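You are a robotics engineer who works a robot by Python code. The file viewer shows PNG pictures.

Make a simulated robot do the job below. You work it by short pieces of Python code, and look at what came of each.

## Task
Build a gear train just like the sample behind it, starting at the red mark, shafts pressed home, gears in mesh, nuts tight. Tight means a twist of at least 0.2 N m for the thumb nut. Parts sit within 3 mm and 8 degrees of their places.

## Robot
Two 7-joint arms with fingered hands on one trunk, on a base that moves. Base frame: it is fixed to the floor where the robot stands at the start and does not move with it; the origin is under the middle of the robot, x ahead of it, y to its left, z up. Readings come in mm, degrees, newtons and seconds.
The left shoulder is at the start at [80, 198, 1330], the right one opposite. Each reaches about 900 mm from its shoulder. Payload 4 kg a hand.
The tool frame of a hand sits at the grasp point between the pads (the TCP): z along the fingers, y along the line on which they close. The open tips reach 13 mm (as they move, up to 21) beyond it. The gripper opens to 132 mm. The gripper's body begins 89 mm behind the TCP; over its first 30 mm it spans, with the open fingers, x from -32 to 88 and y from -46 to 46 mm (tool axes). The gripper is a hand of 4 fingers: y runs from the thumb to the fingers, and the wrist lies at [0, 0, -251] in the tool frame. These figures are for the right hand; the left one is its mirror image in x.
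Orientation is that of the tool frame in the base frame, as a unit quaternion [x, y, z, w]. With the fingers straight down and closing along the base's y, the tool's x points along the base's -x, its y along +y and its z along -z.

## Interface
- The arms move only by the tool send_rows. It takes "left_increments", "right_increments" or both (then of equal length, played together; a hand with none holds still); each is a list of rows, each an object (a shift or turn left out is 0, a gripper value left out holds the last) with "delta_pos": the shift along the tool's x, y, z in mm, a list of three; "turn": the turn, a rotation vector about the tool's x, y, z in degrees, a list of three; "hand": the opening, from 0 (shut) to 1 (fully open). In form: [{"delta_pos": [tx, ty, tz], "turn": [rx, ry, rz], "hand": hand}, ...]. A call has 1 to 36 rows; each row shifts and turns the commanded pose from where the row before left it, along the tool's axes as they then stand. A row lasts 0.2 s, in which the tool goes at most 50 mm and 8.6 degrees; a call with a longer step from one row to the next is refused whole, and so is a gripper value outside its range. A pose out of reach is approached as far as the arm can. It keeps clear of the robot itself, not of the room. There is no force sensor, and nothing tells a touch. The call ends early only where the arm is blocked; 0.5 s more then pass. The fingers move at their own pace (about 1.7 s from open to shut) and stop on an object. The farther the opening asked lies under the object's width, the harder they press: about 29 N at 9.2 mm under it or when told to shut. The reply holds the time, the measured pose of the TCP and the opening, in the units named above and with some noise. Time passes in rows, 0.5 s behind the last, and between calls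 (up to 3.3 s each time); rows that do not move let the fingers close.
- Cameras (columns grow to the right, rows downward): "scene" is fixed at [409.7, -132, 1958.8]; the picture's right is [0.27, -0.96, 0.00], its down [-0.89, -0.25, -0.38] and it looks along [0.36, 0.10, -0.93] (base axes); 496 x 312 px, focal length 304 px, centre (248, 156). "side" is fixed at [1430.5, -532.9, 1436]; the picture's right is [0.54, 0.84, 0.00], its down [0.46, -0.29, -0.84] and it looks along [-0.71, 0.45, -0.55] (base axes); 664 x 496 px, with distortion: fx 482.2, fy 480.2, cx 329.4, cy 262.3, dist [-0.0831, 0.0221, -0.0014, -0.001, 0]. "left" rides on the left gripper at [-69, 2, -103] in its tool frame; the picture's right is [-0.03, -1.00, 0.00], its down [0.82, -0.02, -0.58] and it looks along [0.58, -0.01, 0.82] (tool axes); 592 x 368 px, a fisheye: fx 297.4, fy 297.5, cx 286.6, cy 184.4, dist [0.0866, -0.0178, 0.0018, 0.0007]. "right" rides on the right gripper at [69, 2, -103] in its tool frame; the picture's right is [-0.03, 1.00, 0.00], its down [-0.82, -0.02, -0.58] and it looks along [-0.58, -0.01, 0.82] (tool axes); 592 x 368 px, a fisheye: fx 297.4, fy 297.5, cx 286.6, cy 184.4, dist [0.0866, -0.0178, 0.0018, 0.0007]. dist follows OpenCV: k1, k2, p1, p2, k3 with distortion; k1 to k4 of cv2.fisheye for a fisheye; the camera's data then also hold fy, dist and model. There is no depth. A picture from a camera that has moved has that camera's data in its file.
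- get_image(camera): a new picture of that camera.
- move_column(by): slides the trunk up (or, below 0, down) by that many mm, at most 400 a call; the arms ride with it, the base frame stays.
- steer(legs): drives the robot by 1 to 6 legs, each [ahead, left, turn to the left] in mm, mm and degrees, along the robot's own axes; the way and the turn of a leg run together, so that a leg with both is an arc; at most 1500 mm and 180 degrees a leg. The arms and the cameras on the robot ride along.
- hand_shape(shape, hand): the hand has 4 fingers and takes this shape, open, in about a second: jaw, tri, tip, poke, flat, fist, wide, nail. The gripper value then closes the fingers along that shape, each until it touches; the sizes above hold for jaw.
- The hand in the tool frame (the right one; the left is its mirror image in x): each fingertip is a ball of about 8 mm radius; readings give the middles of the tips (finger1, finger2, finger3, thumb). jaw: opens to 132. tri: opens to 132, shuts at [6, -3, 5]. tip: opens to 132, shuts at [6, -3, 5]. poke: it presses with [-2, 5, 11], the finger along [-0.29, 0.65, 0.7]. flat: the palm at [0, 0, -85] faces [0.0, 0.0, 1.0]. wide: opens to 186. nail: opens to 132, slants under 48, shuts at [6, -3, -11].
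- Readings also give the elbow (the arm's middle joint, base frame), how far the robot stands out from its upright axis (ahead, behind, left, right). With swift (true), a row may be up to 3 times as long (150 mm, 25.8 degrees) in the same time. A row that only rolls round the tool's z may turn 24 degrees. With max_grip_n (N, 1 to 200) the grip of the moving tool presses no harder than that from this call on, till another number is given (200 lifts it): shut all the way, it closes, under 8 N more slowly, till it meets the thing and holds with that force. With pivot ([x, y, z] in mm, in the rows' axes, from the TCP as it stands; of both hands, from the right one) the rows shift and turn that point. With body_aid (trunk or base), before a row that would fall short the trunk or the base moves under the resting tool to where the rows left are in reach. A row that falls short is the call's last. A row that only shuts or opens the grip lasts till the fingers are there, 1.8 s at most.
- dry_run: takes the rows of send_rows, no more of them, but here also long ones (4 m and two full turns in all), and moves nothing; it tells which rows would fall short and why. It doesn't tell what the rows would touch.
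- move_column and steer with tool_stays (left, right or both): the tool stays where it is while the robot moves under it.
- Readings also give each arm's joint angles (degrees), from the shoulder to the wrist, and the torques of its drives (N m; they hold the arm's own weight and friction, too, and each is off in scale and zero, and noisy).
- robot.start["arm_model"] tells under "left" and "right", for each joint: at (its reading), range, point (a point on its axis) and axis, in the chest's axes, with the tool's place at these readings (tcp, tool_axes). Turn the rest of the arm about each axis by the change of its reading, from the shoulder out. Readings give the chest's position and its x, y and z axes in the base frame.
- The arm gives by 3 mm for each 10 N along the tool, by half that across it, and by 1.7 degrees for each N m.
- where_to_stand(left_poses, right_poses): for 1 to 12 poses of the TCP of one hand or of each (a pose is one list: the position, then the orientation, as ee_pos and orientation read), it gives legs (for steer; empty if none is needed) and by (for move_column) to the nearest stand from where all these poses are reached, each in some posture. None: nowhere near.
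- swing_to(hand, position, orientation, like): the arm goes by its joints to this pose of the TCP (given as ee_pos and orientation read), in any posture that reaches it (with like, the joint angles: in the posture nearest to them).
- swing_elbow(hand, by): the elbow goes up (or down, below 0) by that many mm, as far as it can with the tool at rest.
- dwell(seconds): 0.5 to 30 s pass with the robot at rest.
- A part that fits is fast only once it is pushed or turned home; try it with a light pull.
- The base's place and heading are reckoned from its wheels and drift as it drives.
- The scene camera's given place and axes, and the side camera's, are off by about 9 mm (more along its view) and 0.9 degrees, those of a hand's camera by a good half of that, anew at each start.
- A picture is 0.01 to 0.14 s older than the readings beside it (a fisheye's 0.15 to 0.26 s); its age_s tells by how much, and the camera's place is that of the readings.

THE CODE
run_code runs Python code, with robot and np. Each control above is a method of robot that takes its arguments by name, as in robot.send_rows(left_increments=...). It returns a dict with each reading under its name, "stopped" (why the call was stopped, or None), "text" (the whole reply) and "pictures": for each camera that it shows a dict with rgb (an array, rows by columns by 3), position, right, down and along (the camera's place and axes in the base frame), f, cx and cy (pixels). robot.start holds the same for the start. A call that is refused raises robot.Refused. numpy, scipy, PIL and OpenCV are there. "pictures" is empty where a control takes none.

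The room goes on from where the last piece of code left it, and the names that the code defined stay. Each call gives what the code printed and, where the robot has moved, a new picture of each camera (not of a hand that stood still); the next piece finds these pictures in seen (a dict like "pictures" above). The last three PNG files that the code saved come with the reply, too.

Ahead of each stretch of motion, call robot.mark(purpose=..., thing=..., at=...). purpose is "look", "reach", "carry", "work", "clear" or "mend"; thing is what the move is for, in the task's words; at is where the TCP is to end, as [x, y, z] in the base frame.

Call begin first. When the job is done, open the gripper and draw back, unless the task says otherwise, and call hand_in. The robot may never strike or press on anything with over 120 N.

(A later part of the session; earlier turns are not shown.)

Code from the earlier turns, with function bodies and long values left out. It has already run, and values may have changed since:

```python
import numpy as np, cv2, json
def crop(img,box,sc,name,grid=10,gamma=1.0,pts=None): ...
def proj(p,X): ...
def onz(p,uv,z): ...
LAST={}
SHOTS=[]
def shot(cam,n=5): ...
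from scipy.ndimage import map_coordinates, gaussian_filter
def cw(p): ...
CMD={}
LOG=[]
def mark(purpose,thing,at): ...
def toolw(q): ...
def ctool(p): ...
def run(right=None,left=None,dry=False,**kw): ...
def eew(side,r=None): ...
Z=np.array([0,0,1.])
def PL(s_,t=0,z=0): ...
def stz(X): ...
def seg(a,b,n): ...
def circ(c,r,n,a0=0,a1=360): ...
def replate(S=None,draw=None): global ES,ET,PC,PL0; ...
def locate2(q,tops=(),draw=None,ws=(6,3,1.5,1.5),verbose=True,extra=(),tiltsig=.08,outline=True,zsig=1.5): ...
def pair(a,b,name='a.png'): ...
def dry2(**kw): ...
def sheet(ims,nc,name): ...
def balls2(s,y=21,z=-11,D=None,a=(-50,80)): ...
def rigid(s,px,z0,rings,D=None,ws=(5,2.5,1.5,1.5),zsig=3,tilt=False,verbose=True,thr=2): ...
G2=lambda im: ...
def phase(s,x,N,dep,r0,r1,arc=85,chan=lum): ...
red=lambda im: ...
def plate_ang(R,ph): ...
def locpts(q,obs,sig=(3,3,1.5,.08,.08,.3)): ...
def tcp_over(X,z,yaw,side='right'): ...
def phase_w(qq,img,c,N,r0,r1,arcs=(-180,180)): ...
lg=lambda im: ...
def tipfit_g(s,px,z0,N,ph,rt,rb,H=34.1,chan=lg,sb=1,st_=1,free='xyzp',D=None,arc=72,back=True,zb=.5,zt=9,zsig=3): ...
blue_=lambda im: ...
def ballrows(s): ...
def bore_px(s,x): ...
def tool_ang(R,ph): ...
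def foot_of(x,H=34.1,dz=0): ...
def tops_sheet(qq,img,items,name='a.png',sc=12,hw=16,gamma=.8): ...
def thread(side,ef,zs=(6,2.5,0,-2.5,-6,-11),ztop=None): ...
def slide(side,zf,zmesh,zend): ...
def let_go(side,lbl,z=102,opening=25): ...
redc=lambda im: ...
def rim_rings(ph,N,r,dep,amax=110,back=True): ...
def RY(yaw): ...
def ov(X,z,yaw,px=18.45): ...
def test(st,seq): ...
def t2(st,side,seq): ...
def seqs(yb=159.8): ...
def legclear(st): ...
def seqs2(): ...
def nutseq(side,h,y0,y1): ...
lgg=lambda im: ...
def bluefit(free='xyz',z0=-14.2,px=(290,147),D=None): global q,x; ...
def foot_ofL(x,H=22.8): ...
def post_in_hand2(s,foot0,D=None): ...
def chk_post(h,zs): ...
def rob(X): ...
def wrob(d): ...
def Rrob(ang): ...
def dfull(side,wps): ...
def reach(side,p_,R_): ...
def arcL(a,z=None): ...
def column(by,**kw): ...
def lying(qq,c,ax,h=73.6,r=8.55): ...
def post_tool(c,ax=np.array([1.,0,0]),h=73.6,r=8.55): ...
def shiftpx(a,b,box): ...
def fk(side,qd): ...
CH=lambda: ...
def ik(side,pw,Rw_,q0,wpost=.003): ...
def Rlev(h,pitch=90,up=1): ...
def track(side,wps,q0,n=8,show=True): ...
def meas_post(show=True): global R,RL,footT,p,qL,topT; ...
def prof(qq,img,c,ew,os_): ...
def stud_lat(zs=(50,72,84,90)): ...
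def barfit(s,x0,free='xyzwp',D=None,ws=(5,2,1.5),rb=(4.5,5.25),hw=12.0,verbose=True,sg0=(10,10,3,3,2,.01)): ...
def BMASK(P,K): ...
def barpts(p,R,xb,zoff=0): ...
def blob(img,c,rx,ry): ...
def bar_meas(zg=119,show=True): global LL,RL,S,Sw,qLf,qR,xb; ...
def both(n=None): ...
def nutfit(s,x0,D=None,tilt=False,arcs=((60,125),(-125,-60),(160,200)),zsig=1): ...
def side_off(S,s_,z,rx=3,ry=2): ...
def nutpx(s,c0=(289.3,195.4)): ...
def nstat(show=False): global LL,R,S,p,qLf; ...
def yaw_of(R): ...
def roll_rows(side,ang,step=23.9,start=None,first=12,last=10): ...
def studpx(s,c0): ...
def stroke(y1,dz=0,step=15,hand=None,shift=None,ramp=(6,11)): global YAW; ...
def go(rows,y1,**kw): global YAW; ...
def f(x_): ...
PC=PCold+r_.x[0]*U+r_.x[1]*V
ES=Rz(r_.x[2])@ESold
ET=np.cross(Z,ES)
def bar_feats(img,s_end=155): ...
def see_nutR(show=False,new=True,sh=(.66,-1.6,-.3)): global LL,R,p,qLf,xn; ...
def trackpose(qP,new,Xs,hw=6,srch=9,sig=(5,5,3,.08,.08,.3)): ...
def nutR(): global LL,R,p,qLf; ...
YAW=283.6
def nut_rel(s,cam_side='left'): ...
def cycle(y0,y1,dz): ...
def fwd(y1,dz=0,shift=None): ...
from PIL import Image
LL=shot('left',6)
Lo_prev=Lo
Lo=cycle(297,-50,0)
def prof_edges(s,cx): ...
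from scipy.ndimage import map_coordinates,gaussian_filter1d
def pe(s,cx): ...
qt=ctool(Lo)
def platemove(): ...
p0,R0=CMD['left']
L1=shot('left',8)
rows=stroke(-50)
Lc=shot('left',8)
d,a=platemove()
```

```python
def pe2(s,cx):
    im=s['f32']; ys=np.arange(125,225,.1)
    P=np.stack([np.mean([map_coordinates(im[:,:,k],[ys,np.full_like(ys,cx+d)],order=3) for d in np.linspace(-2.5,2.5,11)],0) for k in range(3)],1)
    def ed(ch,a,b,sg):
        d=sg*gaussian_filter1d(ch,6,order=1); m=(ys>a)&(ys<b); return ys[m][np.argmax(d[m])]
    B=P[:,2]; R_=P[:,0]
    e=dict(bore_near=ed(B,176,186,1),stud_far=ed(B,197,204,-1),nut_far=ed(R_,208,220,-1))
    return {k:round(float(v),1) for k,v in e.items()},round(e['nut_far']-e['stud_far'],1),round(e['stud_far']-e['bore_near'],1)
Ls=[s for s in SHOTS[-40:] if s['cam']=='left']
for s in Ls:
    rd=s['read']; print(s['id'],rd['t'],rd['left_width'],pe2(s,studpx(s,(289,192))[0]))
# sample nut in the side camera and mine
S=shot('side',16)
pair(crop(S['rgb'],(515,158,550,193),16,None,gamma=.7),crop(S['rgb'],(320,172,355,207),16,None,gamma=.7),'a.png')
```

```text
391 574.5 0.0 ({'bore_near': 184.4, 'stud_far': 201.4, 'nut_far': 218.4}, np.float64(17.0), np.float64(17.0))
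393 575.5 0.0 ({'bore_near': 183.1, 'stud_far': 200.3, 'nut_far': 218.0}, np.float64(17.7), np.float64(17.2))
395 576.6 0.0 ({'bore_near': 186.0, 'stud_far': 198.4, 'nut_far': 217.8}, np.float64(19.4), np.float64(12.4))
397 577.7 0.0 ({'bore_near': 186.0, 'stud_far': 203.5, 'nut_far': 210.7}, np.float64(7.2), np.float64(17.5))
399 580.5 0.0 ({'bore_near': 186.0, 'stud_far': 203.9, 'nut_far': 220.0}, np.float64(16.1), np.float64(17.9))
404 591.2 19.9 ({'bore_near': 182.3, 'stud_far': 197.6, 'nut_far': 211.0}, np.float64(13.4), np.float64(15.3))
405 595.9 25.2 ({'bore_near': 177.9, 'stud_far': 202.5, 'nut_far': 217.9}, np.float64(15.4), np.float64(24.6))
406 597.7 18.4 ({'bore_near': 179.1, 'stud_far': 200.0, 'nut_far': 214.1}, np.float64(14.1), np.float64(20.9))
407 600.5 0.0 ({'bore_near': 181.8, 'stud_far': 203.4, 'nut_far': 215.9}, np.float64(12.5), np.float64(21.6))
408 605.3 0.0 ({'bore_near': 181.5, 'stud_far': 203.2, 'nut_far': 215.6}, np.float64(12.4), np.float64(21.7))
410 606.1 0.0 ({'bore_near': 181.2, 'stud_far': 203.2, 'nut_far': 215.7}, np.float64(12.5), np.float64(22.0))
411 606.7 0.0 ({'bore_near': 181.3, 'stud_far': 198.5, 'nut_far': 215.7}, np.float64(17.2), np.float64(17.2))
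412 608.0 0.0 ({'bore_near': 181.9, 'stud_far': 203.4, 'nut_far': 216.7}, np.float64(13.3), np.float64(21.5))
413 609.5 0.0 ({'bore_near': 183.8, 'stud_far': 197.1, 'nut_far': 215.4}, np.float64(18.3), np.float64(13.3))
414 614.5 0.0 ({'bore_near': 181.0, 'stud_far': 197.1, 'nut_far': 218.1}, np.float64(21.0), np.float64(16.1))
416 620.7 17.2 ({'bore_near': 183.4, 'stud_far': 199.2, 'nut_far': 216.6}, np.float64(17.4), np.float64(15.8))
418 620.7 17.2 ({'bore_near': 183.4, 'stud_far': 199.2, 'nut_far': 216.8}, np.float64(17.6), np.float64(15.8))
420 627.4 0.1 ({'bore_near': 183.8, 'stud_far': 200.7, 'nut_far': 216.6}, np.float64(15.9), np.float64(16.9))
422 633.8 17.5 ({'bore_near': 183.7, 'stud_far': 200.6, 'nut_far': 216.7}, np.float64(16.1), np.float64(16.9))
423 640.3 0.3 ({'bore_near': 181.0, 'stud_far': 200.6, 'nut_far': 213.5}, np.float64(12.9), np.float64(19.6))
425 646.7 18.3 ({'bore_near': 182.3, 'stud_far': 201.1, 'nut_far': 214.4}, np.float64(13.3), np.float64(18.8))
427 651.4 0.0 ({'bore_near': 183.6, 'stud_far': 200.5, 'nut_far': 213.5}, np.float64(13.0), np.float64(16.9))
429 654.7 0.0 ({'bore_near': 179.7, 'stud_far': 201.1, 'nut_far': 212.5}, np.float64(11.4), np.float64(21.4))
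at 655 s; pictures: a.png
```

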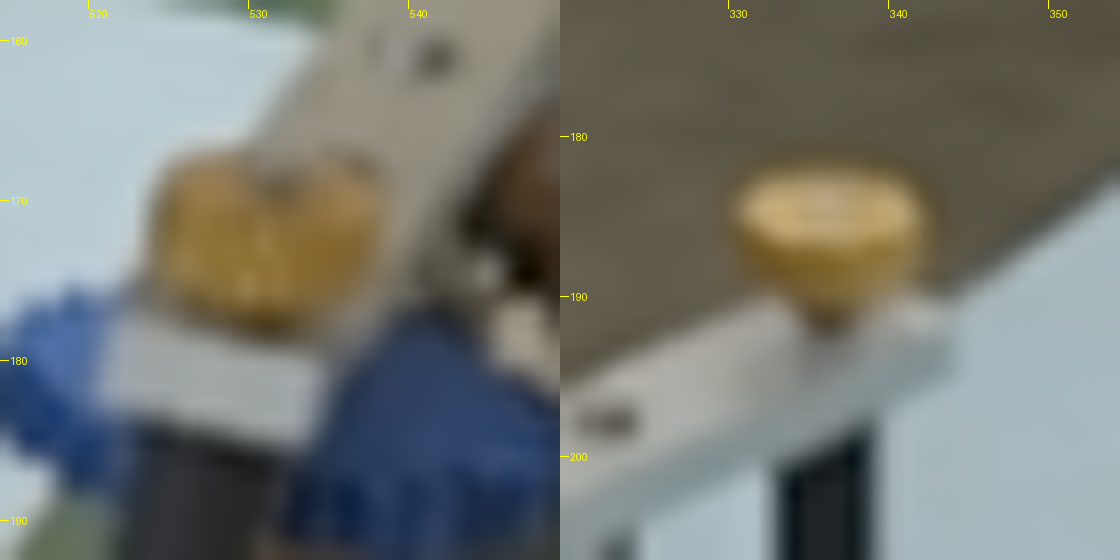

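```python
Lo_prev=Lo
Lo=cycle(297,-50,0); e=pe(Lo,288.7); print({k:round(float(v),1) for k,v in e.items()},'far-stud',round(e['nut_far']-e['stud_far'],1),'low-bar',round(e['nut_low']-e['bar_end'],1),'near-stud',round(e['nut_near']-e['stud_far'],1))
px=studpx(Lo,(289,192)); assert np.abs(px-np.array([288.5,191])).max()<6,px
p0,R0=CMD['left']
rows=[(p0,R0,0.),(p0,R0,None)]+stroke(180); assert run(left=rows,dry=True).startswith('every')
go(rows,180,max_grip_n=8); print(LAST['left_fingertips']); L1=shot('left',8); d,a=platemove()
pair(crop(Lo['rgb'],(230,130,350,240),6,None,gamma=.7),crop(L1['rgb'],(230,130,350,240),6,None,gamma=.7),'a.png')
g=robot.get_image(camera='left'); print([k for k in g.keys()])
```

```text
left t 660.9 cmd [ 492.3 -481.2  966.4] ee-cmd [ 4.2 -0.4 -0.7] yaw -62.82 tilt [0.26 0.02] w 18.8 chest 1395.8 stop None tq [0.58, 8.88, 10.76, 6.13]
  J [-40.4, -10.7, 41.0, 88.3, 104.3, 165.1, 162.1] tq [-0.38, -0.1, -0.02]
open [289.5 189.6] [141.4   2.5  83.8]
{'bar_end': 137.3, 'nut_low': 146.7, 'nut_near': 162.1, 'bore_near': 179.5, 'stud_far': 199.9, 'nut_far': 211.7} far-stud 11.8 low-bar 9.4 near-stud -37.8
left t 664.8 cmd [ 492.3 -481.2  966.4] ee-cmd [ 3.9  0.1 -0.6] yaw -179.79 tilt [0. 0.] w 0.0 chest 1395.8 stop None tq [0.72, 8.8, 11.36, 6.67]
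  J [-40.2, -21.8, 62.1, 72.0, 120.5, 147.0, 60.9] tq [-0.17, -0.04, 0.06]
[[-18.0, 4.8, -10.8], [18.2, 4.6, -11.5], [17.7, -5.1, -11.1], [-18.6, -6.1, -10.9]]
plate moved [-0.05 -0.05  0.05] res 0.16
['stopped', 'text', 'taken', 'pictures']
at 665 s; pictures: scene, left, side, a.png
```

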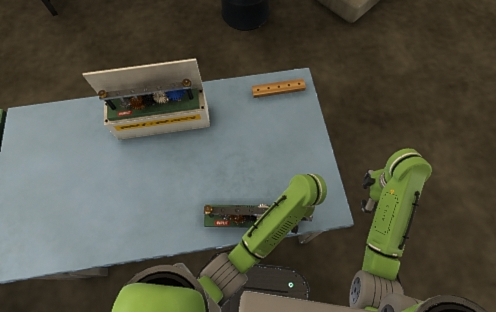

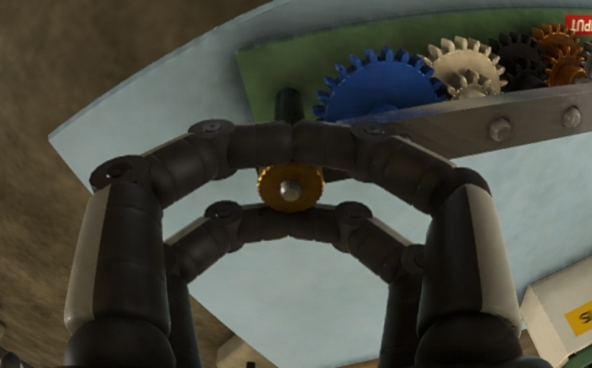

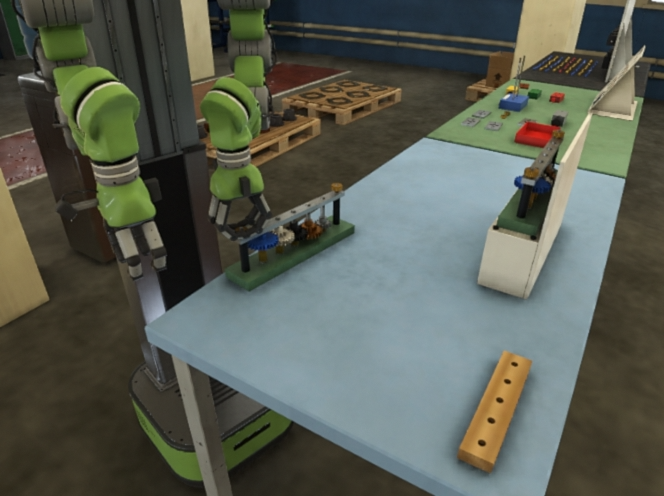

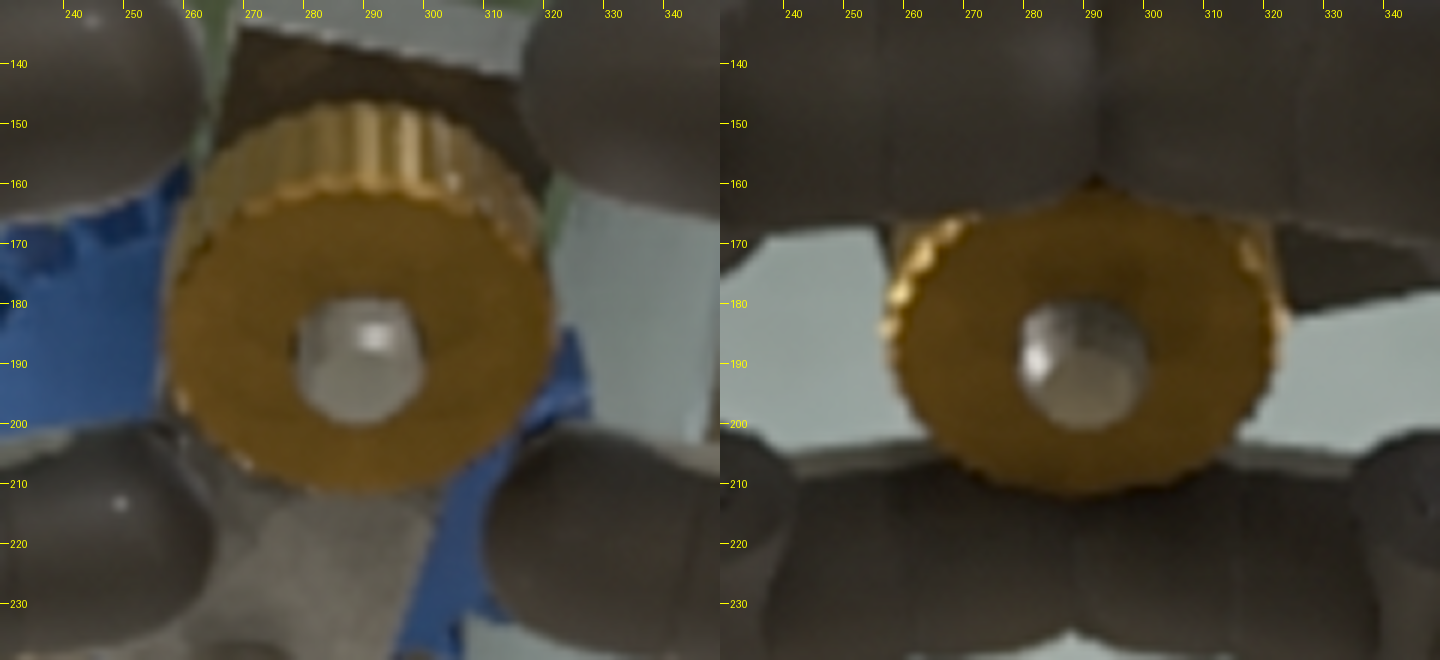

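```python
def polar(s,c,r0=9.5,r1=14.5,n=720):
    qt=ctool(s); a=np.radians(np.arange(n)*360/n); rr=np.arange(r0,r1,.1)
    X=np.array(c)[None,None]+np.stack([rr[:,None]*np.cos(a),rr[:,None]*np.sin(a),0*rr[:,None]*a],-1)
    P=proj(qt,X.reshape(-1,3)); return np.stack([map_coordinates(s['f32'][:,:,k],[P[:,1],P[:,0]],order=3).reshape(len(rr),n) for k in range(3)],-1)
La=shot('left',24)
c=np.ravel(onz(ctool(La),np.array([[289.8,187.3]]),-13.3)); print(c)
ims=[]
for s,cc in((Lo,np.ravel(onz(ctool(Lo),np.array([[289.3,187.0]]),-13.3))),(La,c)):
    p=polar(s,cc); ims.append(Image.fromarray(np.clip(255*(p/255).clip(0)**.6,0,255).astype(np.uint8)).resize((1440,200),Image.BICUBIC))
    pr=p[24:34].sum((0,2)); pr=pr-gaussian_filter1d(pr,12,mode='wrap'); F=np.abs(np.fft.rfft(pr)); print([(k,int(F[k])) for k in np.argsort(-F)[:8]])
sheet(ims,1,'a.png')
```

```text
[ -0.15776547  -0.65794324 -13.3       ]
[(np.int64(22), 24631), (np.int64(25), 23719), (np.int64(32), 19405), (np.int64(29), 18947), (np.int64(28), 18435), (np.int64(34), 18293), (np.int64(11), 15873), (np.int64(33), 15262)]
[(np.int64(26), 48561), (np.int64(35), 38689), (np.int64(22), 37314), (np.int64(24), 36927), (np.int64(28), 32798), (np.int64(25), 31928), (np.int64(11), 30707), (np.int64(23), 29793)]
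at 665 s; pictures: a.png
```

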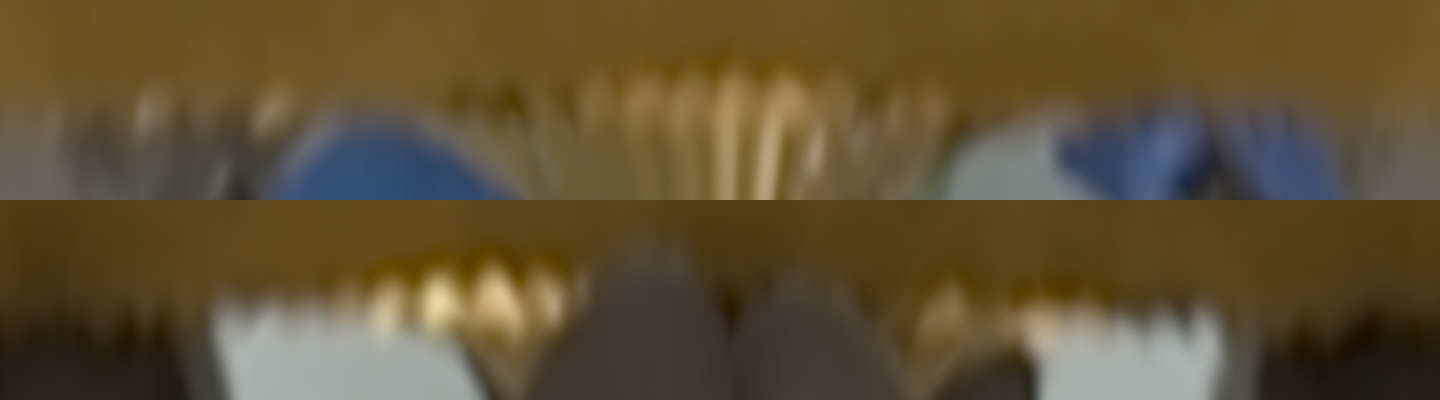

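```python
def turn(a,n=1,**kw):
    p0,R0=CMD['left']; y1=YAW-a; rows=[(p0,RY(YAW-a*(i+1)/n),None) for i in range(n)]; go(rows,y1,**kw); print('  yaw lag',round((yaw_of(eew('left')[1])-y1+180)%360-180,2),LAST['left_fingertips'])
def polim(s,c0=(289.5,187.3),z=-13.3):
    px=studpx(s,(289,190)); cc=np.ravel(onz(ctool(s),np.array([[px[0],px[1]-2.8]]),z)); p=polar(s,cc)
    return Image.fromarray(np.clip(255*(p/255).clip(0)**.6,0,255).astype(np.uint8)).resize((1440,160),Image.BICUBIC)
turn(6.4); Lb=shot('left',24)
sheet([polim(La),polim(Lb)],1,'a.png')
pair(crop(La['rgb'],(245,150,335,220),8,None,gamma=.7),crop(Lb['rgb'],(245,150,335,220),8,None,gamma=.7),'b.png')
```

```text
left t 665.5 cmd [ 492.3 -481.2  966.4] ee-cmd [ 3.7  0.7 -0.5] yaw 173.56 tilt [-0.1   0.06] w 0.0 chest 1395.8 stop None tq [0.96, 7.71, 11.69, 6.58]
  J [-40.1, -22.4, 63.4, 71.0, 121.1, 146.5, 54.9] tq [-0.46, -0.09, 0.02]
  yaw lag -0.94 [[-18.0, 4.8, -10.8], [18.2, 4.6, -11.5], [17.7, -5.1, -11.1], [-19.0, -6.3, -11.6]]
at 666 s; pictures: scene, left, side, a.png, b.png
```

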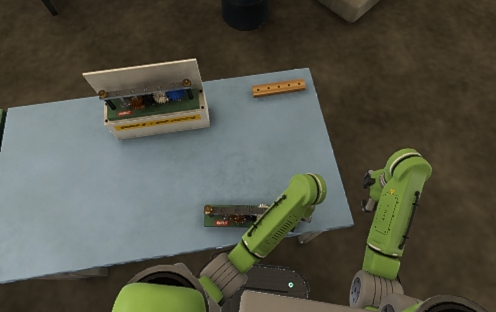

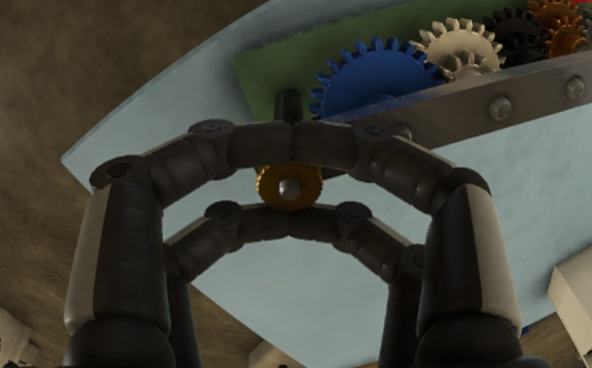

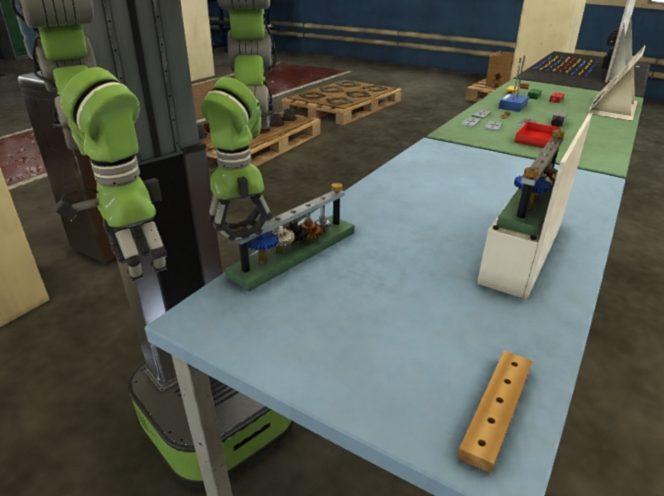

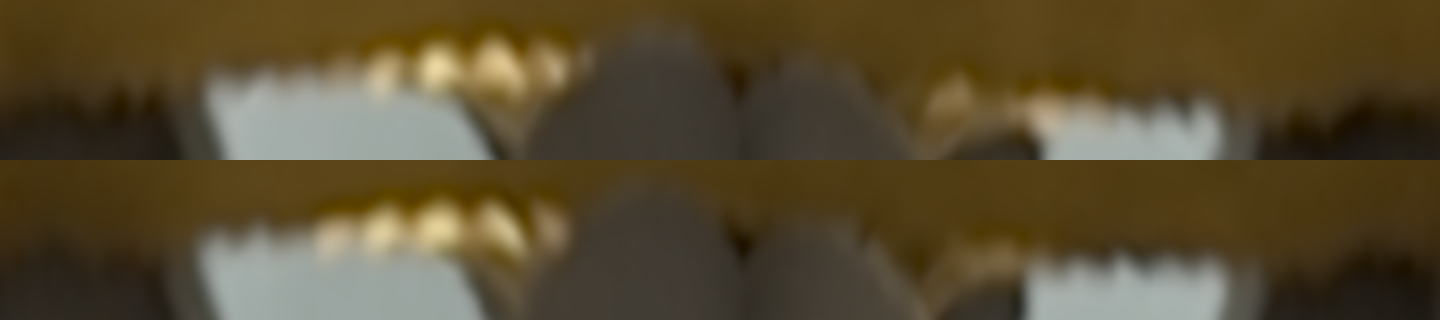

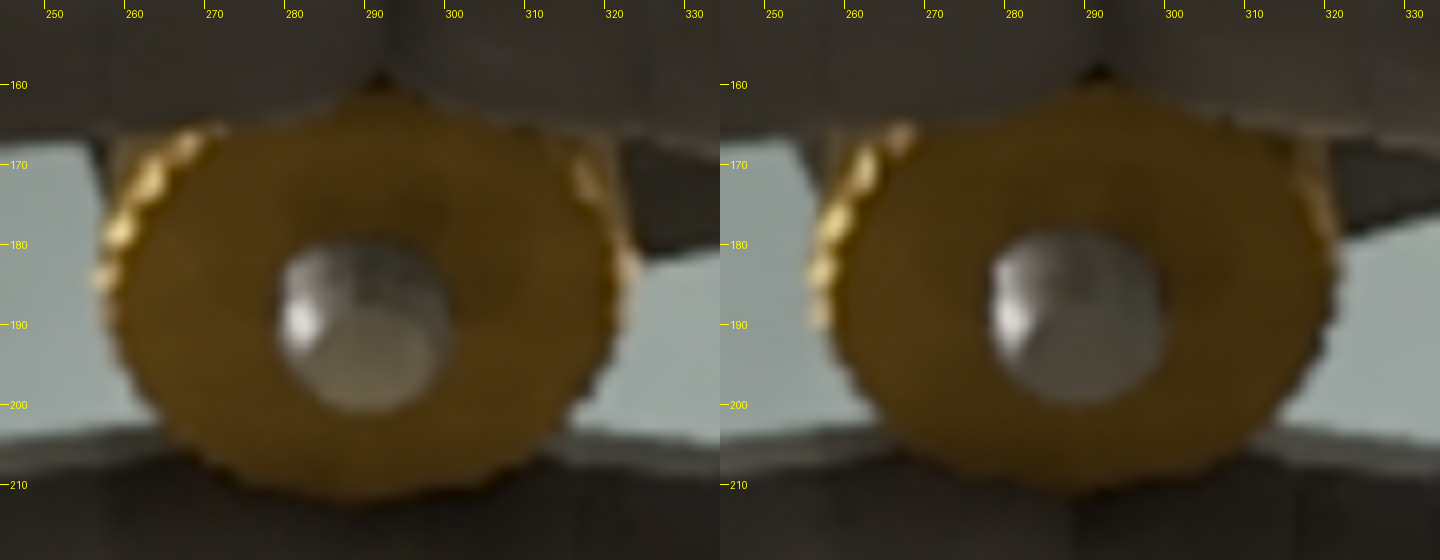

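```python
for y1 in (60,-50):
    rows=stroke(y1); assert run(left=rows,dry=True).startswith('every')
    go(rows,y1); print(LAST['left_fingertips']); Lc=shot('left',12); d,a=platemove(); print(pe2(Lc,studpx(Lc,(289,190))[0]))
    if abs(LAST['left_joint torques'][6])>.11 or abs(a)>.5 or d>1.5: break
pair(crop(Lb['rgb'],(230,130,350,240),6,None,gamma=.7),crop(Lc['rgb'],(230,130,350,240),6,None,gamma=.7),'a.png')
```

```text
left t 668.0 cmd [ 492.3 -481.2  966.4] ee-cmd [ 3.5  0.7 -0.6] yaw 60.11 tilt [0.1  0.24] w 0.0 chest 1399.3 stop None tq [0.49, 8.4, 12.02, 6.59]
  J [-40.3, -30.9, 80.8, 54.9, 131.1, 132.5, -48.3] tq [0.29, -0.04, -0.03]
[[-17.8, 5.9, -9.8], [18.2, 4.6, -11.5], [17.7, -5.1, -11.1], [-18.3, -6.0, -10.4]]
plate moved [ 0.25 -0.09  0.01] res 0.17
({'bore_near': 177.6, 'stud_far': 199.8, 'nut_far': 209.4}, np.float64(9.6), np.float64(22.2))
left t 670.5 cmd [ 492.3 -481.2  966.4] ee-cmd [3.7 1.2 0.2] yaw -49.90 tilt [0.11 0.23] w 0.0 chest 1391.2 stop None tq [1.68, 8.35, 13.69, 7.25]
  J [-40.3, -35.2, 92.1, 44.4, 135.0, 126.6, -154.4] tq [-0.72, -0.72, 0.04]
[[-17.8, 4.4, -9.8], [17.8, 3.9, -10.8], [18.4, -5.0, -9.8], [-18.3, -6.0, -10.4]]
plate moved [ 0.08  0.14 -0.04] res 0.13
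({'bore_near': 178.0, 'stud_far': 200.0, 'nut_far': 209.1}, np.float64(9.1), np.float64(22.0))
at 671 s; pictures: scene, left, side, a.png
```

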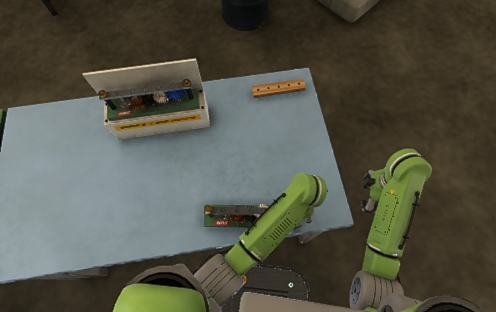

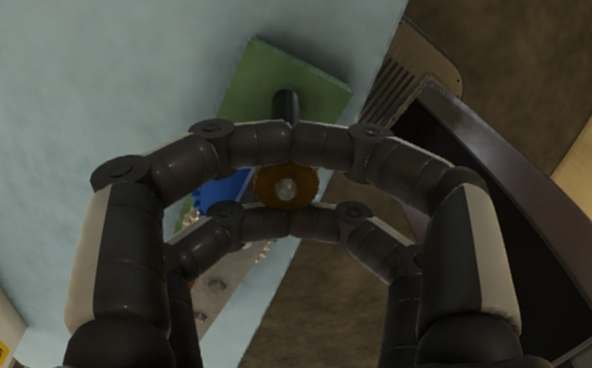

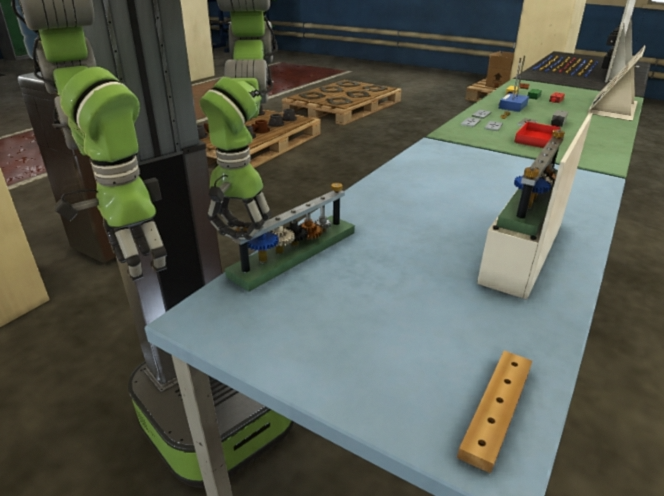

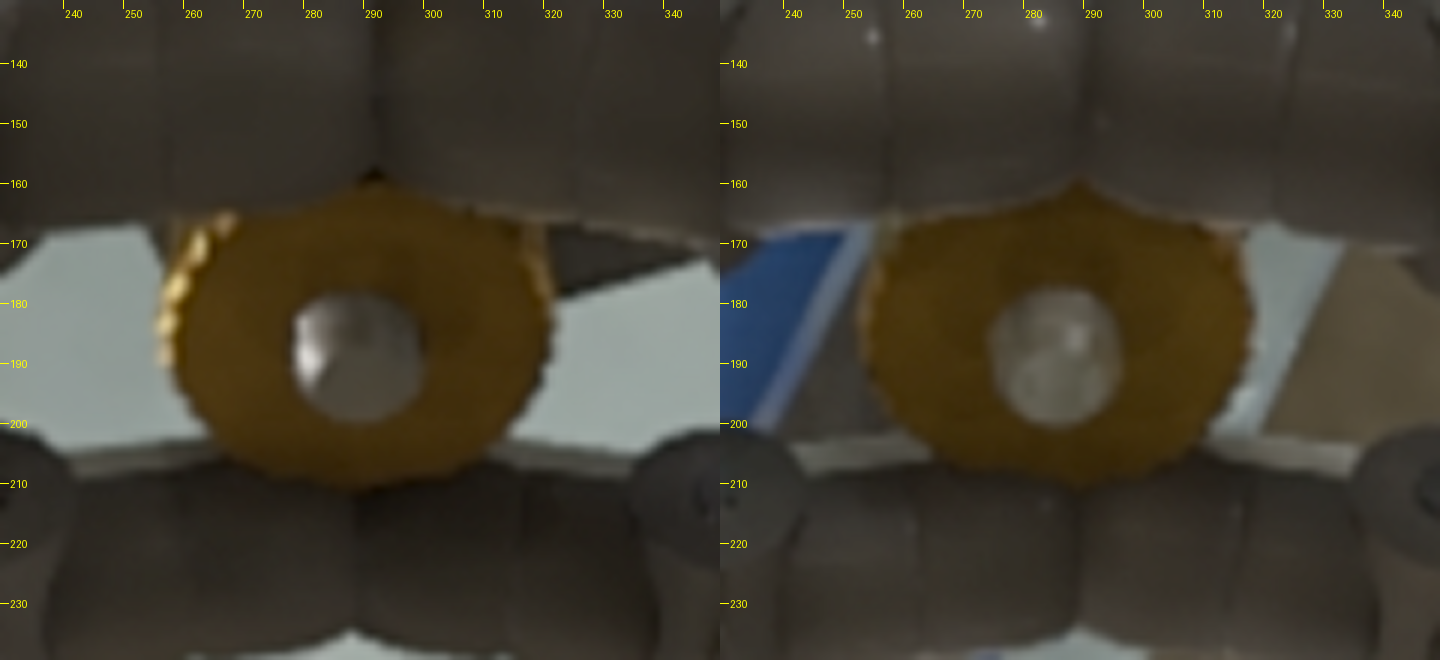

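```python
crop(Lo['rgb'],(200,90,380,330),5,'a.png',gamma=.6)
```

```text
at 671 s; pictures: a.png
```

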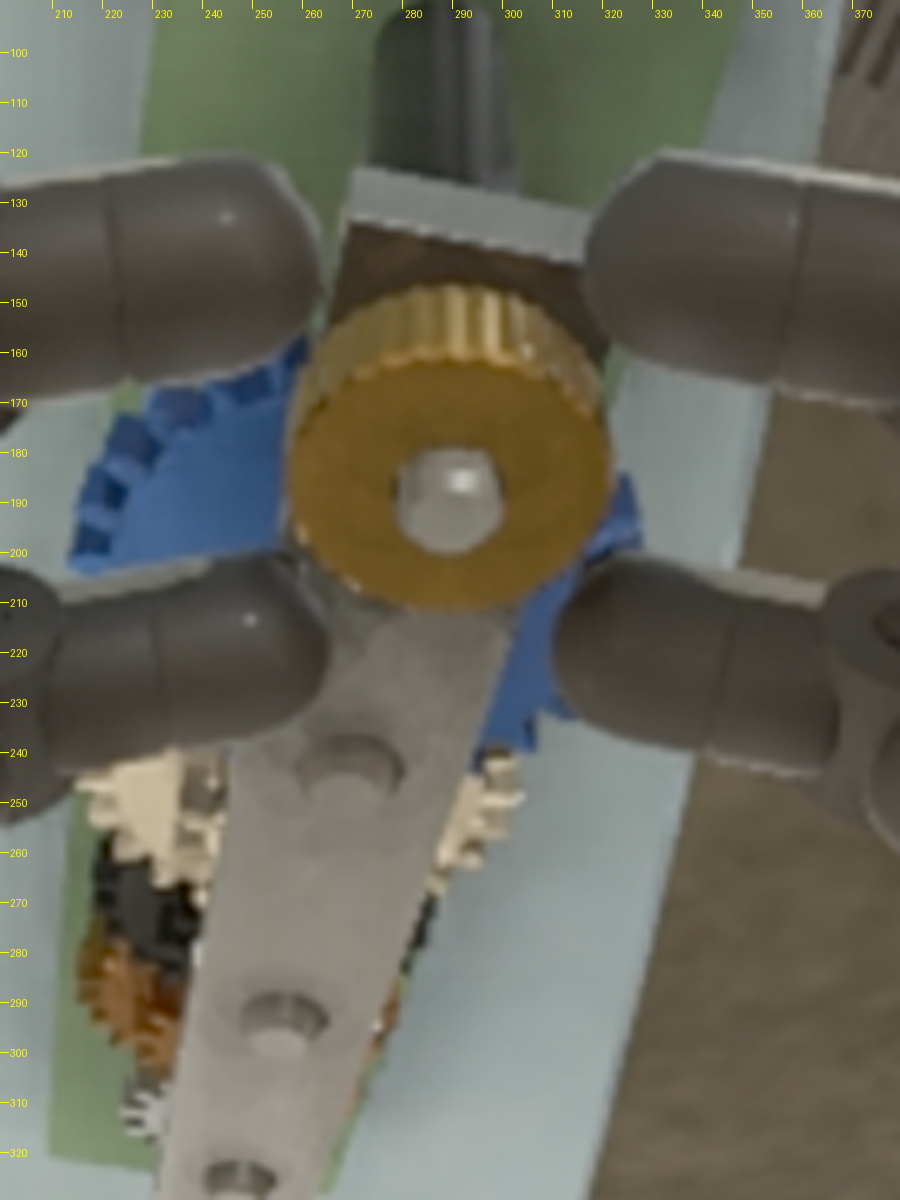

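```python
def barloc(s,D=None,s_end=155,zsig=3):
    q=cw(s); img=s['f32']; gi=gaussian_filter(img,(.4,.4,0)); sg=np.sign(s_end); G=bar_feats(img,s_end)[:4]
    for t_ in(-12,12):
        X,T=seg(PL(-20*sg,t_,83.6),PL(105*sg,t_,83.6),30); G.append(dict(X=X,T=T,ch=gi,sg=0,thr=5,kind='bs',bs=.3,b0=0))
    for t_ in(-37.5,37.5):
        X,T=seg(PL(145*sg,t_,0),PL(163*sg,t_,0),8); G.append(dict(X=X,T=T,ch=gi,sg=0,thr=5,kind='ps',bs=.3,b0=0))
    return locate2(q,extra=G,outline=False,draw=D,zsig=zsig)
for s in (LL,Lo_prev,Lo):
    D=[]; q=barloc(s,D); pt,Rt=toolw(q); e=pe(s,288.7)
    ax=lambda z,dr: PL(140,0,z)+dr*Rt[:,0]
    zs=np.arange(80,108,.05)
    f=lambda dr,y: zs[np.argmin(np.abs(proj(q,np.array([ax(z,dr) for z in zs]))[:,1]-y))].round(1)
    print('TCP',stz(pt).round(1),'near',f(-12.5,e['nut_near']),'far',f(12.5,e['nut_far']),'low',f(-12.5,e['nut_low']),'stud',f(3.2,e['stud_far']))
crop(Lo['rgb'],(200,30,380,360),4,'a.png',gamma=.6,pts=D)
```

```text
locate n [0, 10, 10, 19, 20, 30, 28, 8, 7] med [None, 0.15, 0.18, 0.19, 0.1, 0.29, 0.25, 0.12, 0.14] shift [-0.56 -0.86  0.39] [-0.21  0.02 -0.98] bias [ 0.17  0.19 -0.03 -0.1  -0.17  0.08 -0.15  0.16 -0.63] sig [0.26 0.35 0.82]
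TCP [141.2   0.3  85.1] near 100.3 far 99.5 low 89.8 stud 99.9
locate n [0, 10, 10, 19, 20, 30, 28, 8, 8] med [None, 0.2, 0.17, 0.24, 0.1, 0.19, 0.31, 0.14, 0.13] shift [-0.83 -1.06  0.8 ] [-0.16 -0.03 -1.85] bias [ 0.17  0.22 -0.02 -0.11 -0.3   0.04 -0.04  0.37 -0.29] sig [0.2  0.28 0.64]
TCP [141.4   0.6  84.1] near 97.9 far 96.9 low 87.4 stud 99.7
locate n [0, 10, 9, 19, 20, 30, 27, 7, 8] med [None, 0.13, 0.18, 0.2, 0.17, 0.27, 0.54, 0.13, 0.07] shift [-0.64 -2.01  0.48] [-0.18  0.01 -1.03] bias [ 0.17  0.21 -0.04 -0.08 -0.23  0.07 -0.05  0.24 -0.75] sig [0.25 0.33 0.78]
TCP [141.2   0.9  84.8] near 97.7 far 96.2 low 86.2 stud 99.9
at 671 s; pictures: a.png
```

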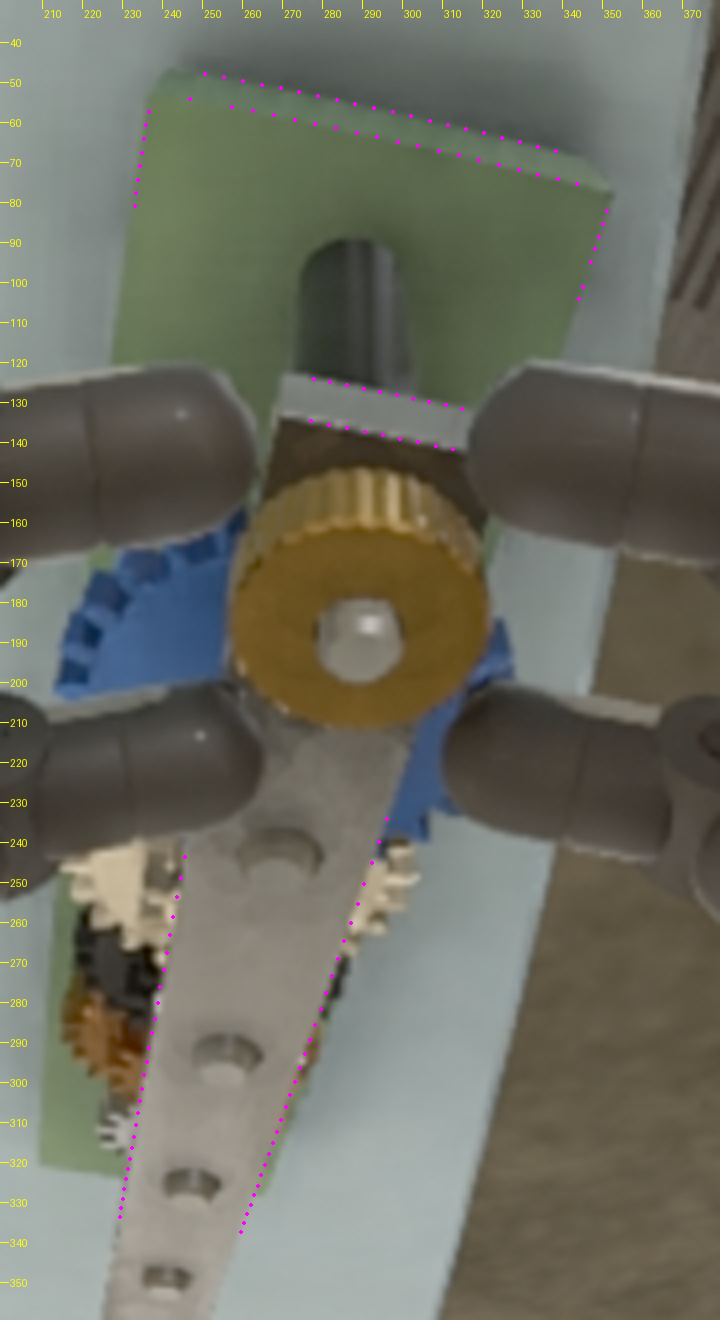

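```python
T=[(r['left_width'],np.array(r['left_fingertips'])) for k,c,r in LOG[-60:] if k=='left']
for lo,hi in((-1,2),(15,21),(22,28),(30,40)):
    a=[np.abs(f).mean(0) for w,f in T if lo<w<hi]
    if a: print(lo,hi,len(a),np.mean(a,0).round(1))
S=shot('side',24); q=cw(S)
pts=np.concatenate([proj(q,circ(PL(-140,0,z),r,24)[0]) for z,r in((101.5,12.5),(91.5,12.5),(87.5,7),(83.6,4))]+[proj(q,seg(PL(-155,-12,83.6),PL(-155,12,83.6),8)[0]),proj(q,seg(PL(-155,12,83.6),PL(-100,12,83.6),12)[0]),proj(q,seg(PL(-155,-12,83.6),PL(-100,-12,83.6),12)[0])])
pair(crop(S['rgb'],(322,176,350,204),24,None,gamma=.8),crop(S['rgb'],(322,176,350,204),24,None,gamma=.8,pts=pts),'a.png')
```

```text
-1 2 25 [18.2  5.3 11.2]
15 21 10 [18.1 17.1 11.1]
22 28 1 [18.5 21.2 10.3]
at 671 s; pictures: a.png
```

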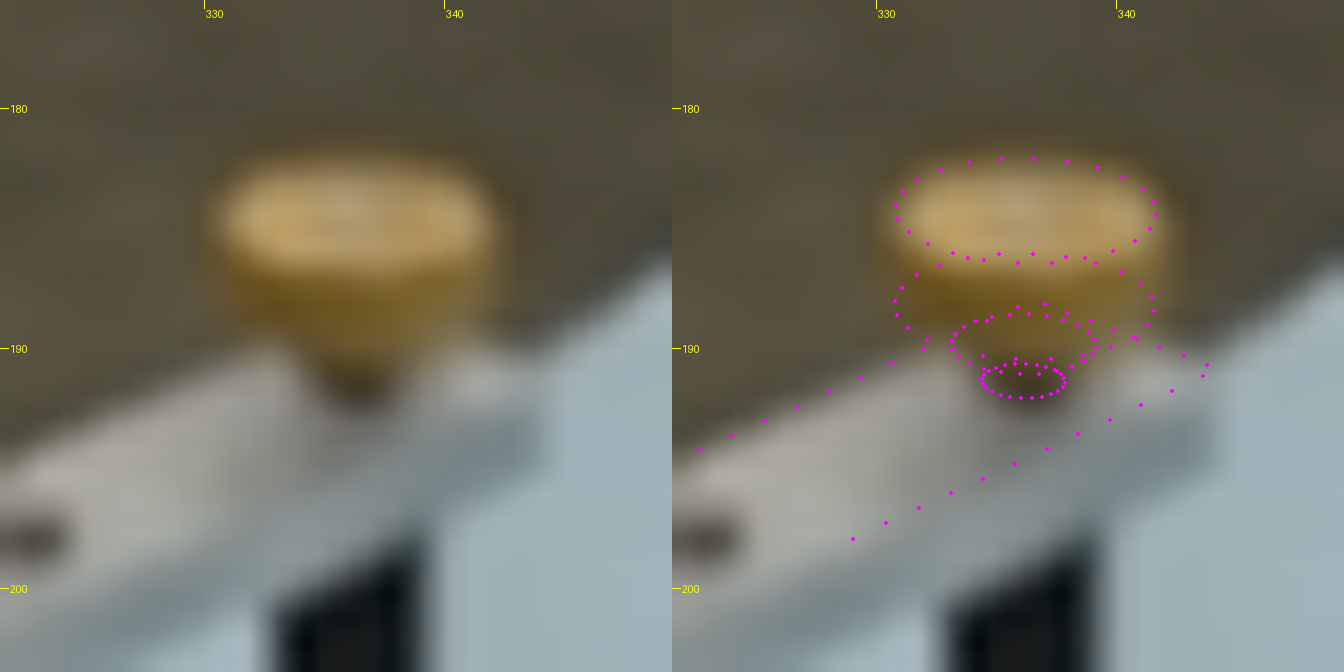

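```python
Lo_prev=Lo
Lo=cycle(297,-50,-1.0); e=pe(Lo,288.7); print({k:round(float(v),1) for k,v in e.items()},'far-stud',round(e['nut_far']-e['stud_far'],1),'low-bar',round(e['nut_low']-e['bar_end'],1),'near-stud',round(e['nut_near']-e['stud_far'],1))
px=studpx(Lo,(289,192)); assert np.abs(px-np.array([288.5,191])).max()<6,px
d,a=platemove(); assert d<1.5 and abs(a)<.6
p0,R0=CMD['left']
rows=[(p0,R0,0.),(p0,R0,None)]+stroke(180); assert run(left=rows,dry=True).startswith('every')
go(rows,180,max_grip_n=10); print(LAST['left_fingertips']); La=shot('left',24); d,a=platemove(); assert d<1.5 and abs(a)<.6
turn(6.4); Lb=shot('left',24)
sheet([polim(La,z=-12),polim(Lb,z=-12)],1,'b.png')
sheet([crop(x['rgb'],(230,130,350,230),5,None,gamma=.7) for x in (Lo_prev,Lo,La,Lb)],2,'a.png')
```

```text
left t 676.7 cmd [ 492.3 -481.2  965.4] ee-cmd [ 3.7 -0.3 -1.4] yaw -62.82 tilt [0. 0.] w 18.4 chest 1399.9 stop None tq [1.17, 8.8, 10.41, 6.49]
  J [-40.2, -9.6, 38.4, 89.4, 104.6, 165.1, 162.0] tq [-0.19, -0.26, 0.03]
open [289.4 192.8] [141.1   1.9  82.1]
{'bar_end': 140.4, 'nut_low': 149.4, 'nut_near': 163.9, 'bore_near': 183.8, 'stud_far': 203.8, 'nut_far': 214.1} far-stud 10.3 low-bar 9.0 near-stud -39.9
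plate moved [-0.01 -0.01 -0.05] res 0.15
left t 680.2 cmd [ 492.3 -481.2  965.4] ee-cmd [ 3.7  0.3 -1.2] yaw 179.98 tilt [ 0.26 -0.  ] w 0.0 chest 1399.9 stop None tq [1.4, 8.08, 11.56, 6.21]
  J [-40.2, -20.6, 58.9, 74.3, 120.3, 147.2, 60.6] tq [-0.29, -0.02, -0.03]
[[-18.2, 5.2, -11.4], [17.7, 3.7, -10.5], [17.8, -7.0, -10.2], [-17.5, -6.3, -10.5]]
plate moved [0.02 0.06 0.05] res 0.17
left t 680.9 cmd [ 492.3 -481.2  965.4] ee-cmd [ 3.6 -0.  -1.6] yaw 173.56 tilt [0.16 0.04] w 0.0 chest 1399.9 stop None tq [1.5, 7.53, 11.64, 6.2]
  J [-40.2, -21.1, 60.0, 73.2, 120.9, 146.5, 54.8] tq [-0.24, -0.17, 0.0]
  yaw lag -0.94 [[-18.2, 5.2, -11.4], [17.7, 3.7, -10.5], [17.8, -7.0, -10.2], [-17.5, -6.3, -10.5]]
at 681 s; pictures: scene, left, side, b.png, a.png
```

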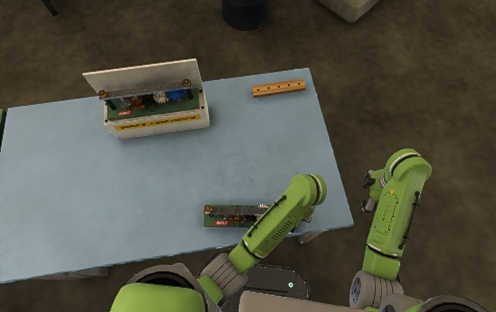

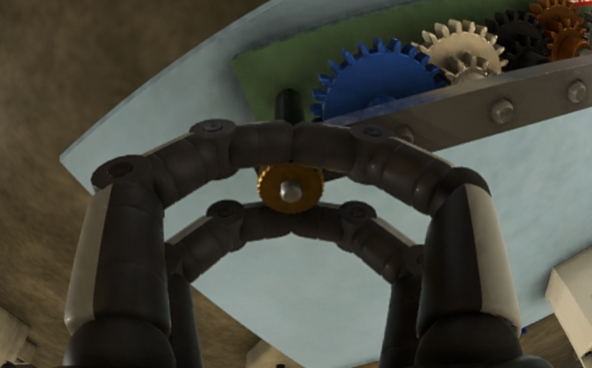

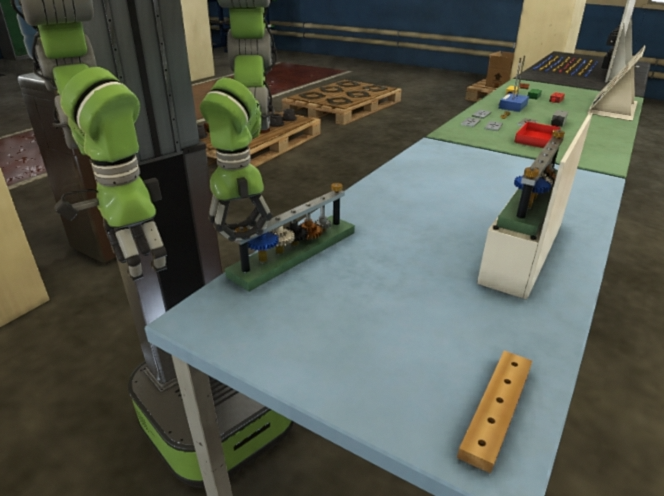

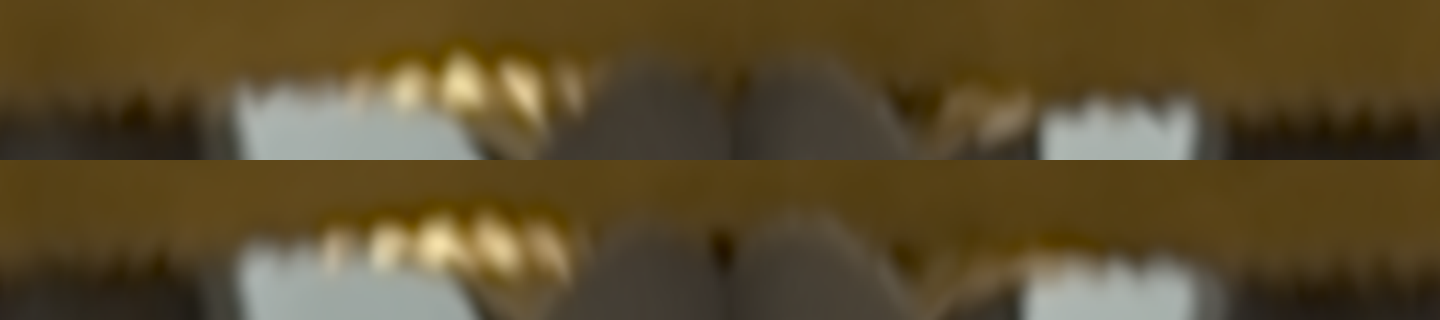

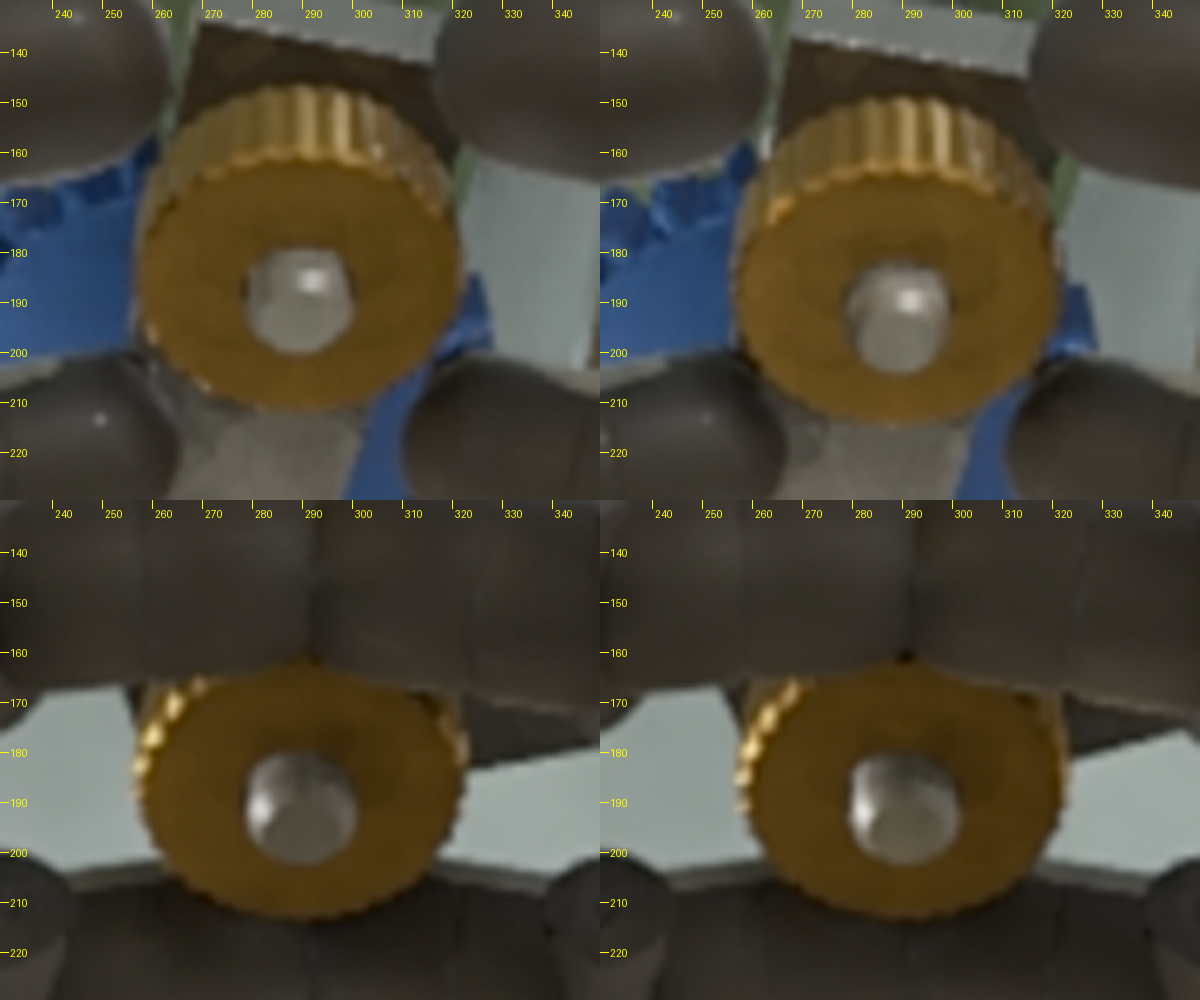

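```python
NA=CMD['left'][0].copy()
def piv(y,x0=18.0,dz=0): R=RY(y); return (NA+x0*R[:,0]+dz*Z,R)
p0,R0=CMD['left']; y0=YAW
rows=[(p0,R0,18/132),(p0,RY(y0-7),None),(p0,RY(y0-15),24/132),(p0,RY(y0-23),35/132),piv(y0-30,2)+(None,),piv(y0-35,8)+(None,),piv(y0-37.6,15)+(None,),piv(y0-38.6,18)+(None,)]
mark('work','thumb nut, right stud',rows[-1][0])
assert run(left=rows,dry=True).startswith('every'); go(rows,y0-38.6); print(YAW,LAST['left_fingertips'])
Lo2=shot('left',12); d,a=platemove()
qt=ctool(Lo2); P=np.concatenate([proj(qt,circ(np.array([-18,0,z]),r,36)[0]) for z,r in((-13,12.5),(-17.8,3.2))])
crop(Lo2['rgb'],(200,90,380,230),7,'a.png',gamma=.7,pts=P)
```

```text
left t 683.5 cmd [ 498.4 -498.2  965.4] ee-cmd [ 5.1 -0.3 -1.4] yaw 134.93 tilt [-0.07  0.09] w 33.0 chest 1399.9 stop None tq [1.49, 9.03, 12.0, 6.77]
  J [-40.7, -19.6, 64.6, 64.7, 125.0, 141.4, 20.7] tq [-0.25, -0.23, -0.01]
135.0 [[-17.7, 24.8, -11.0], [17.3, 25.6, -10.7], [18.2, -24.4, -11.6], [-18.1, -27.1, -10.6]]
plate moved [-0.04 -0.08 -0.04] res 0.16
at 684 s; pictures: scene, left, side, a.png
```

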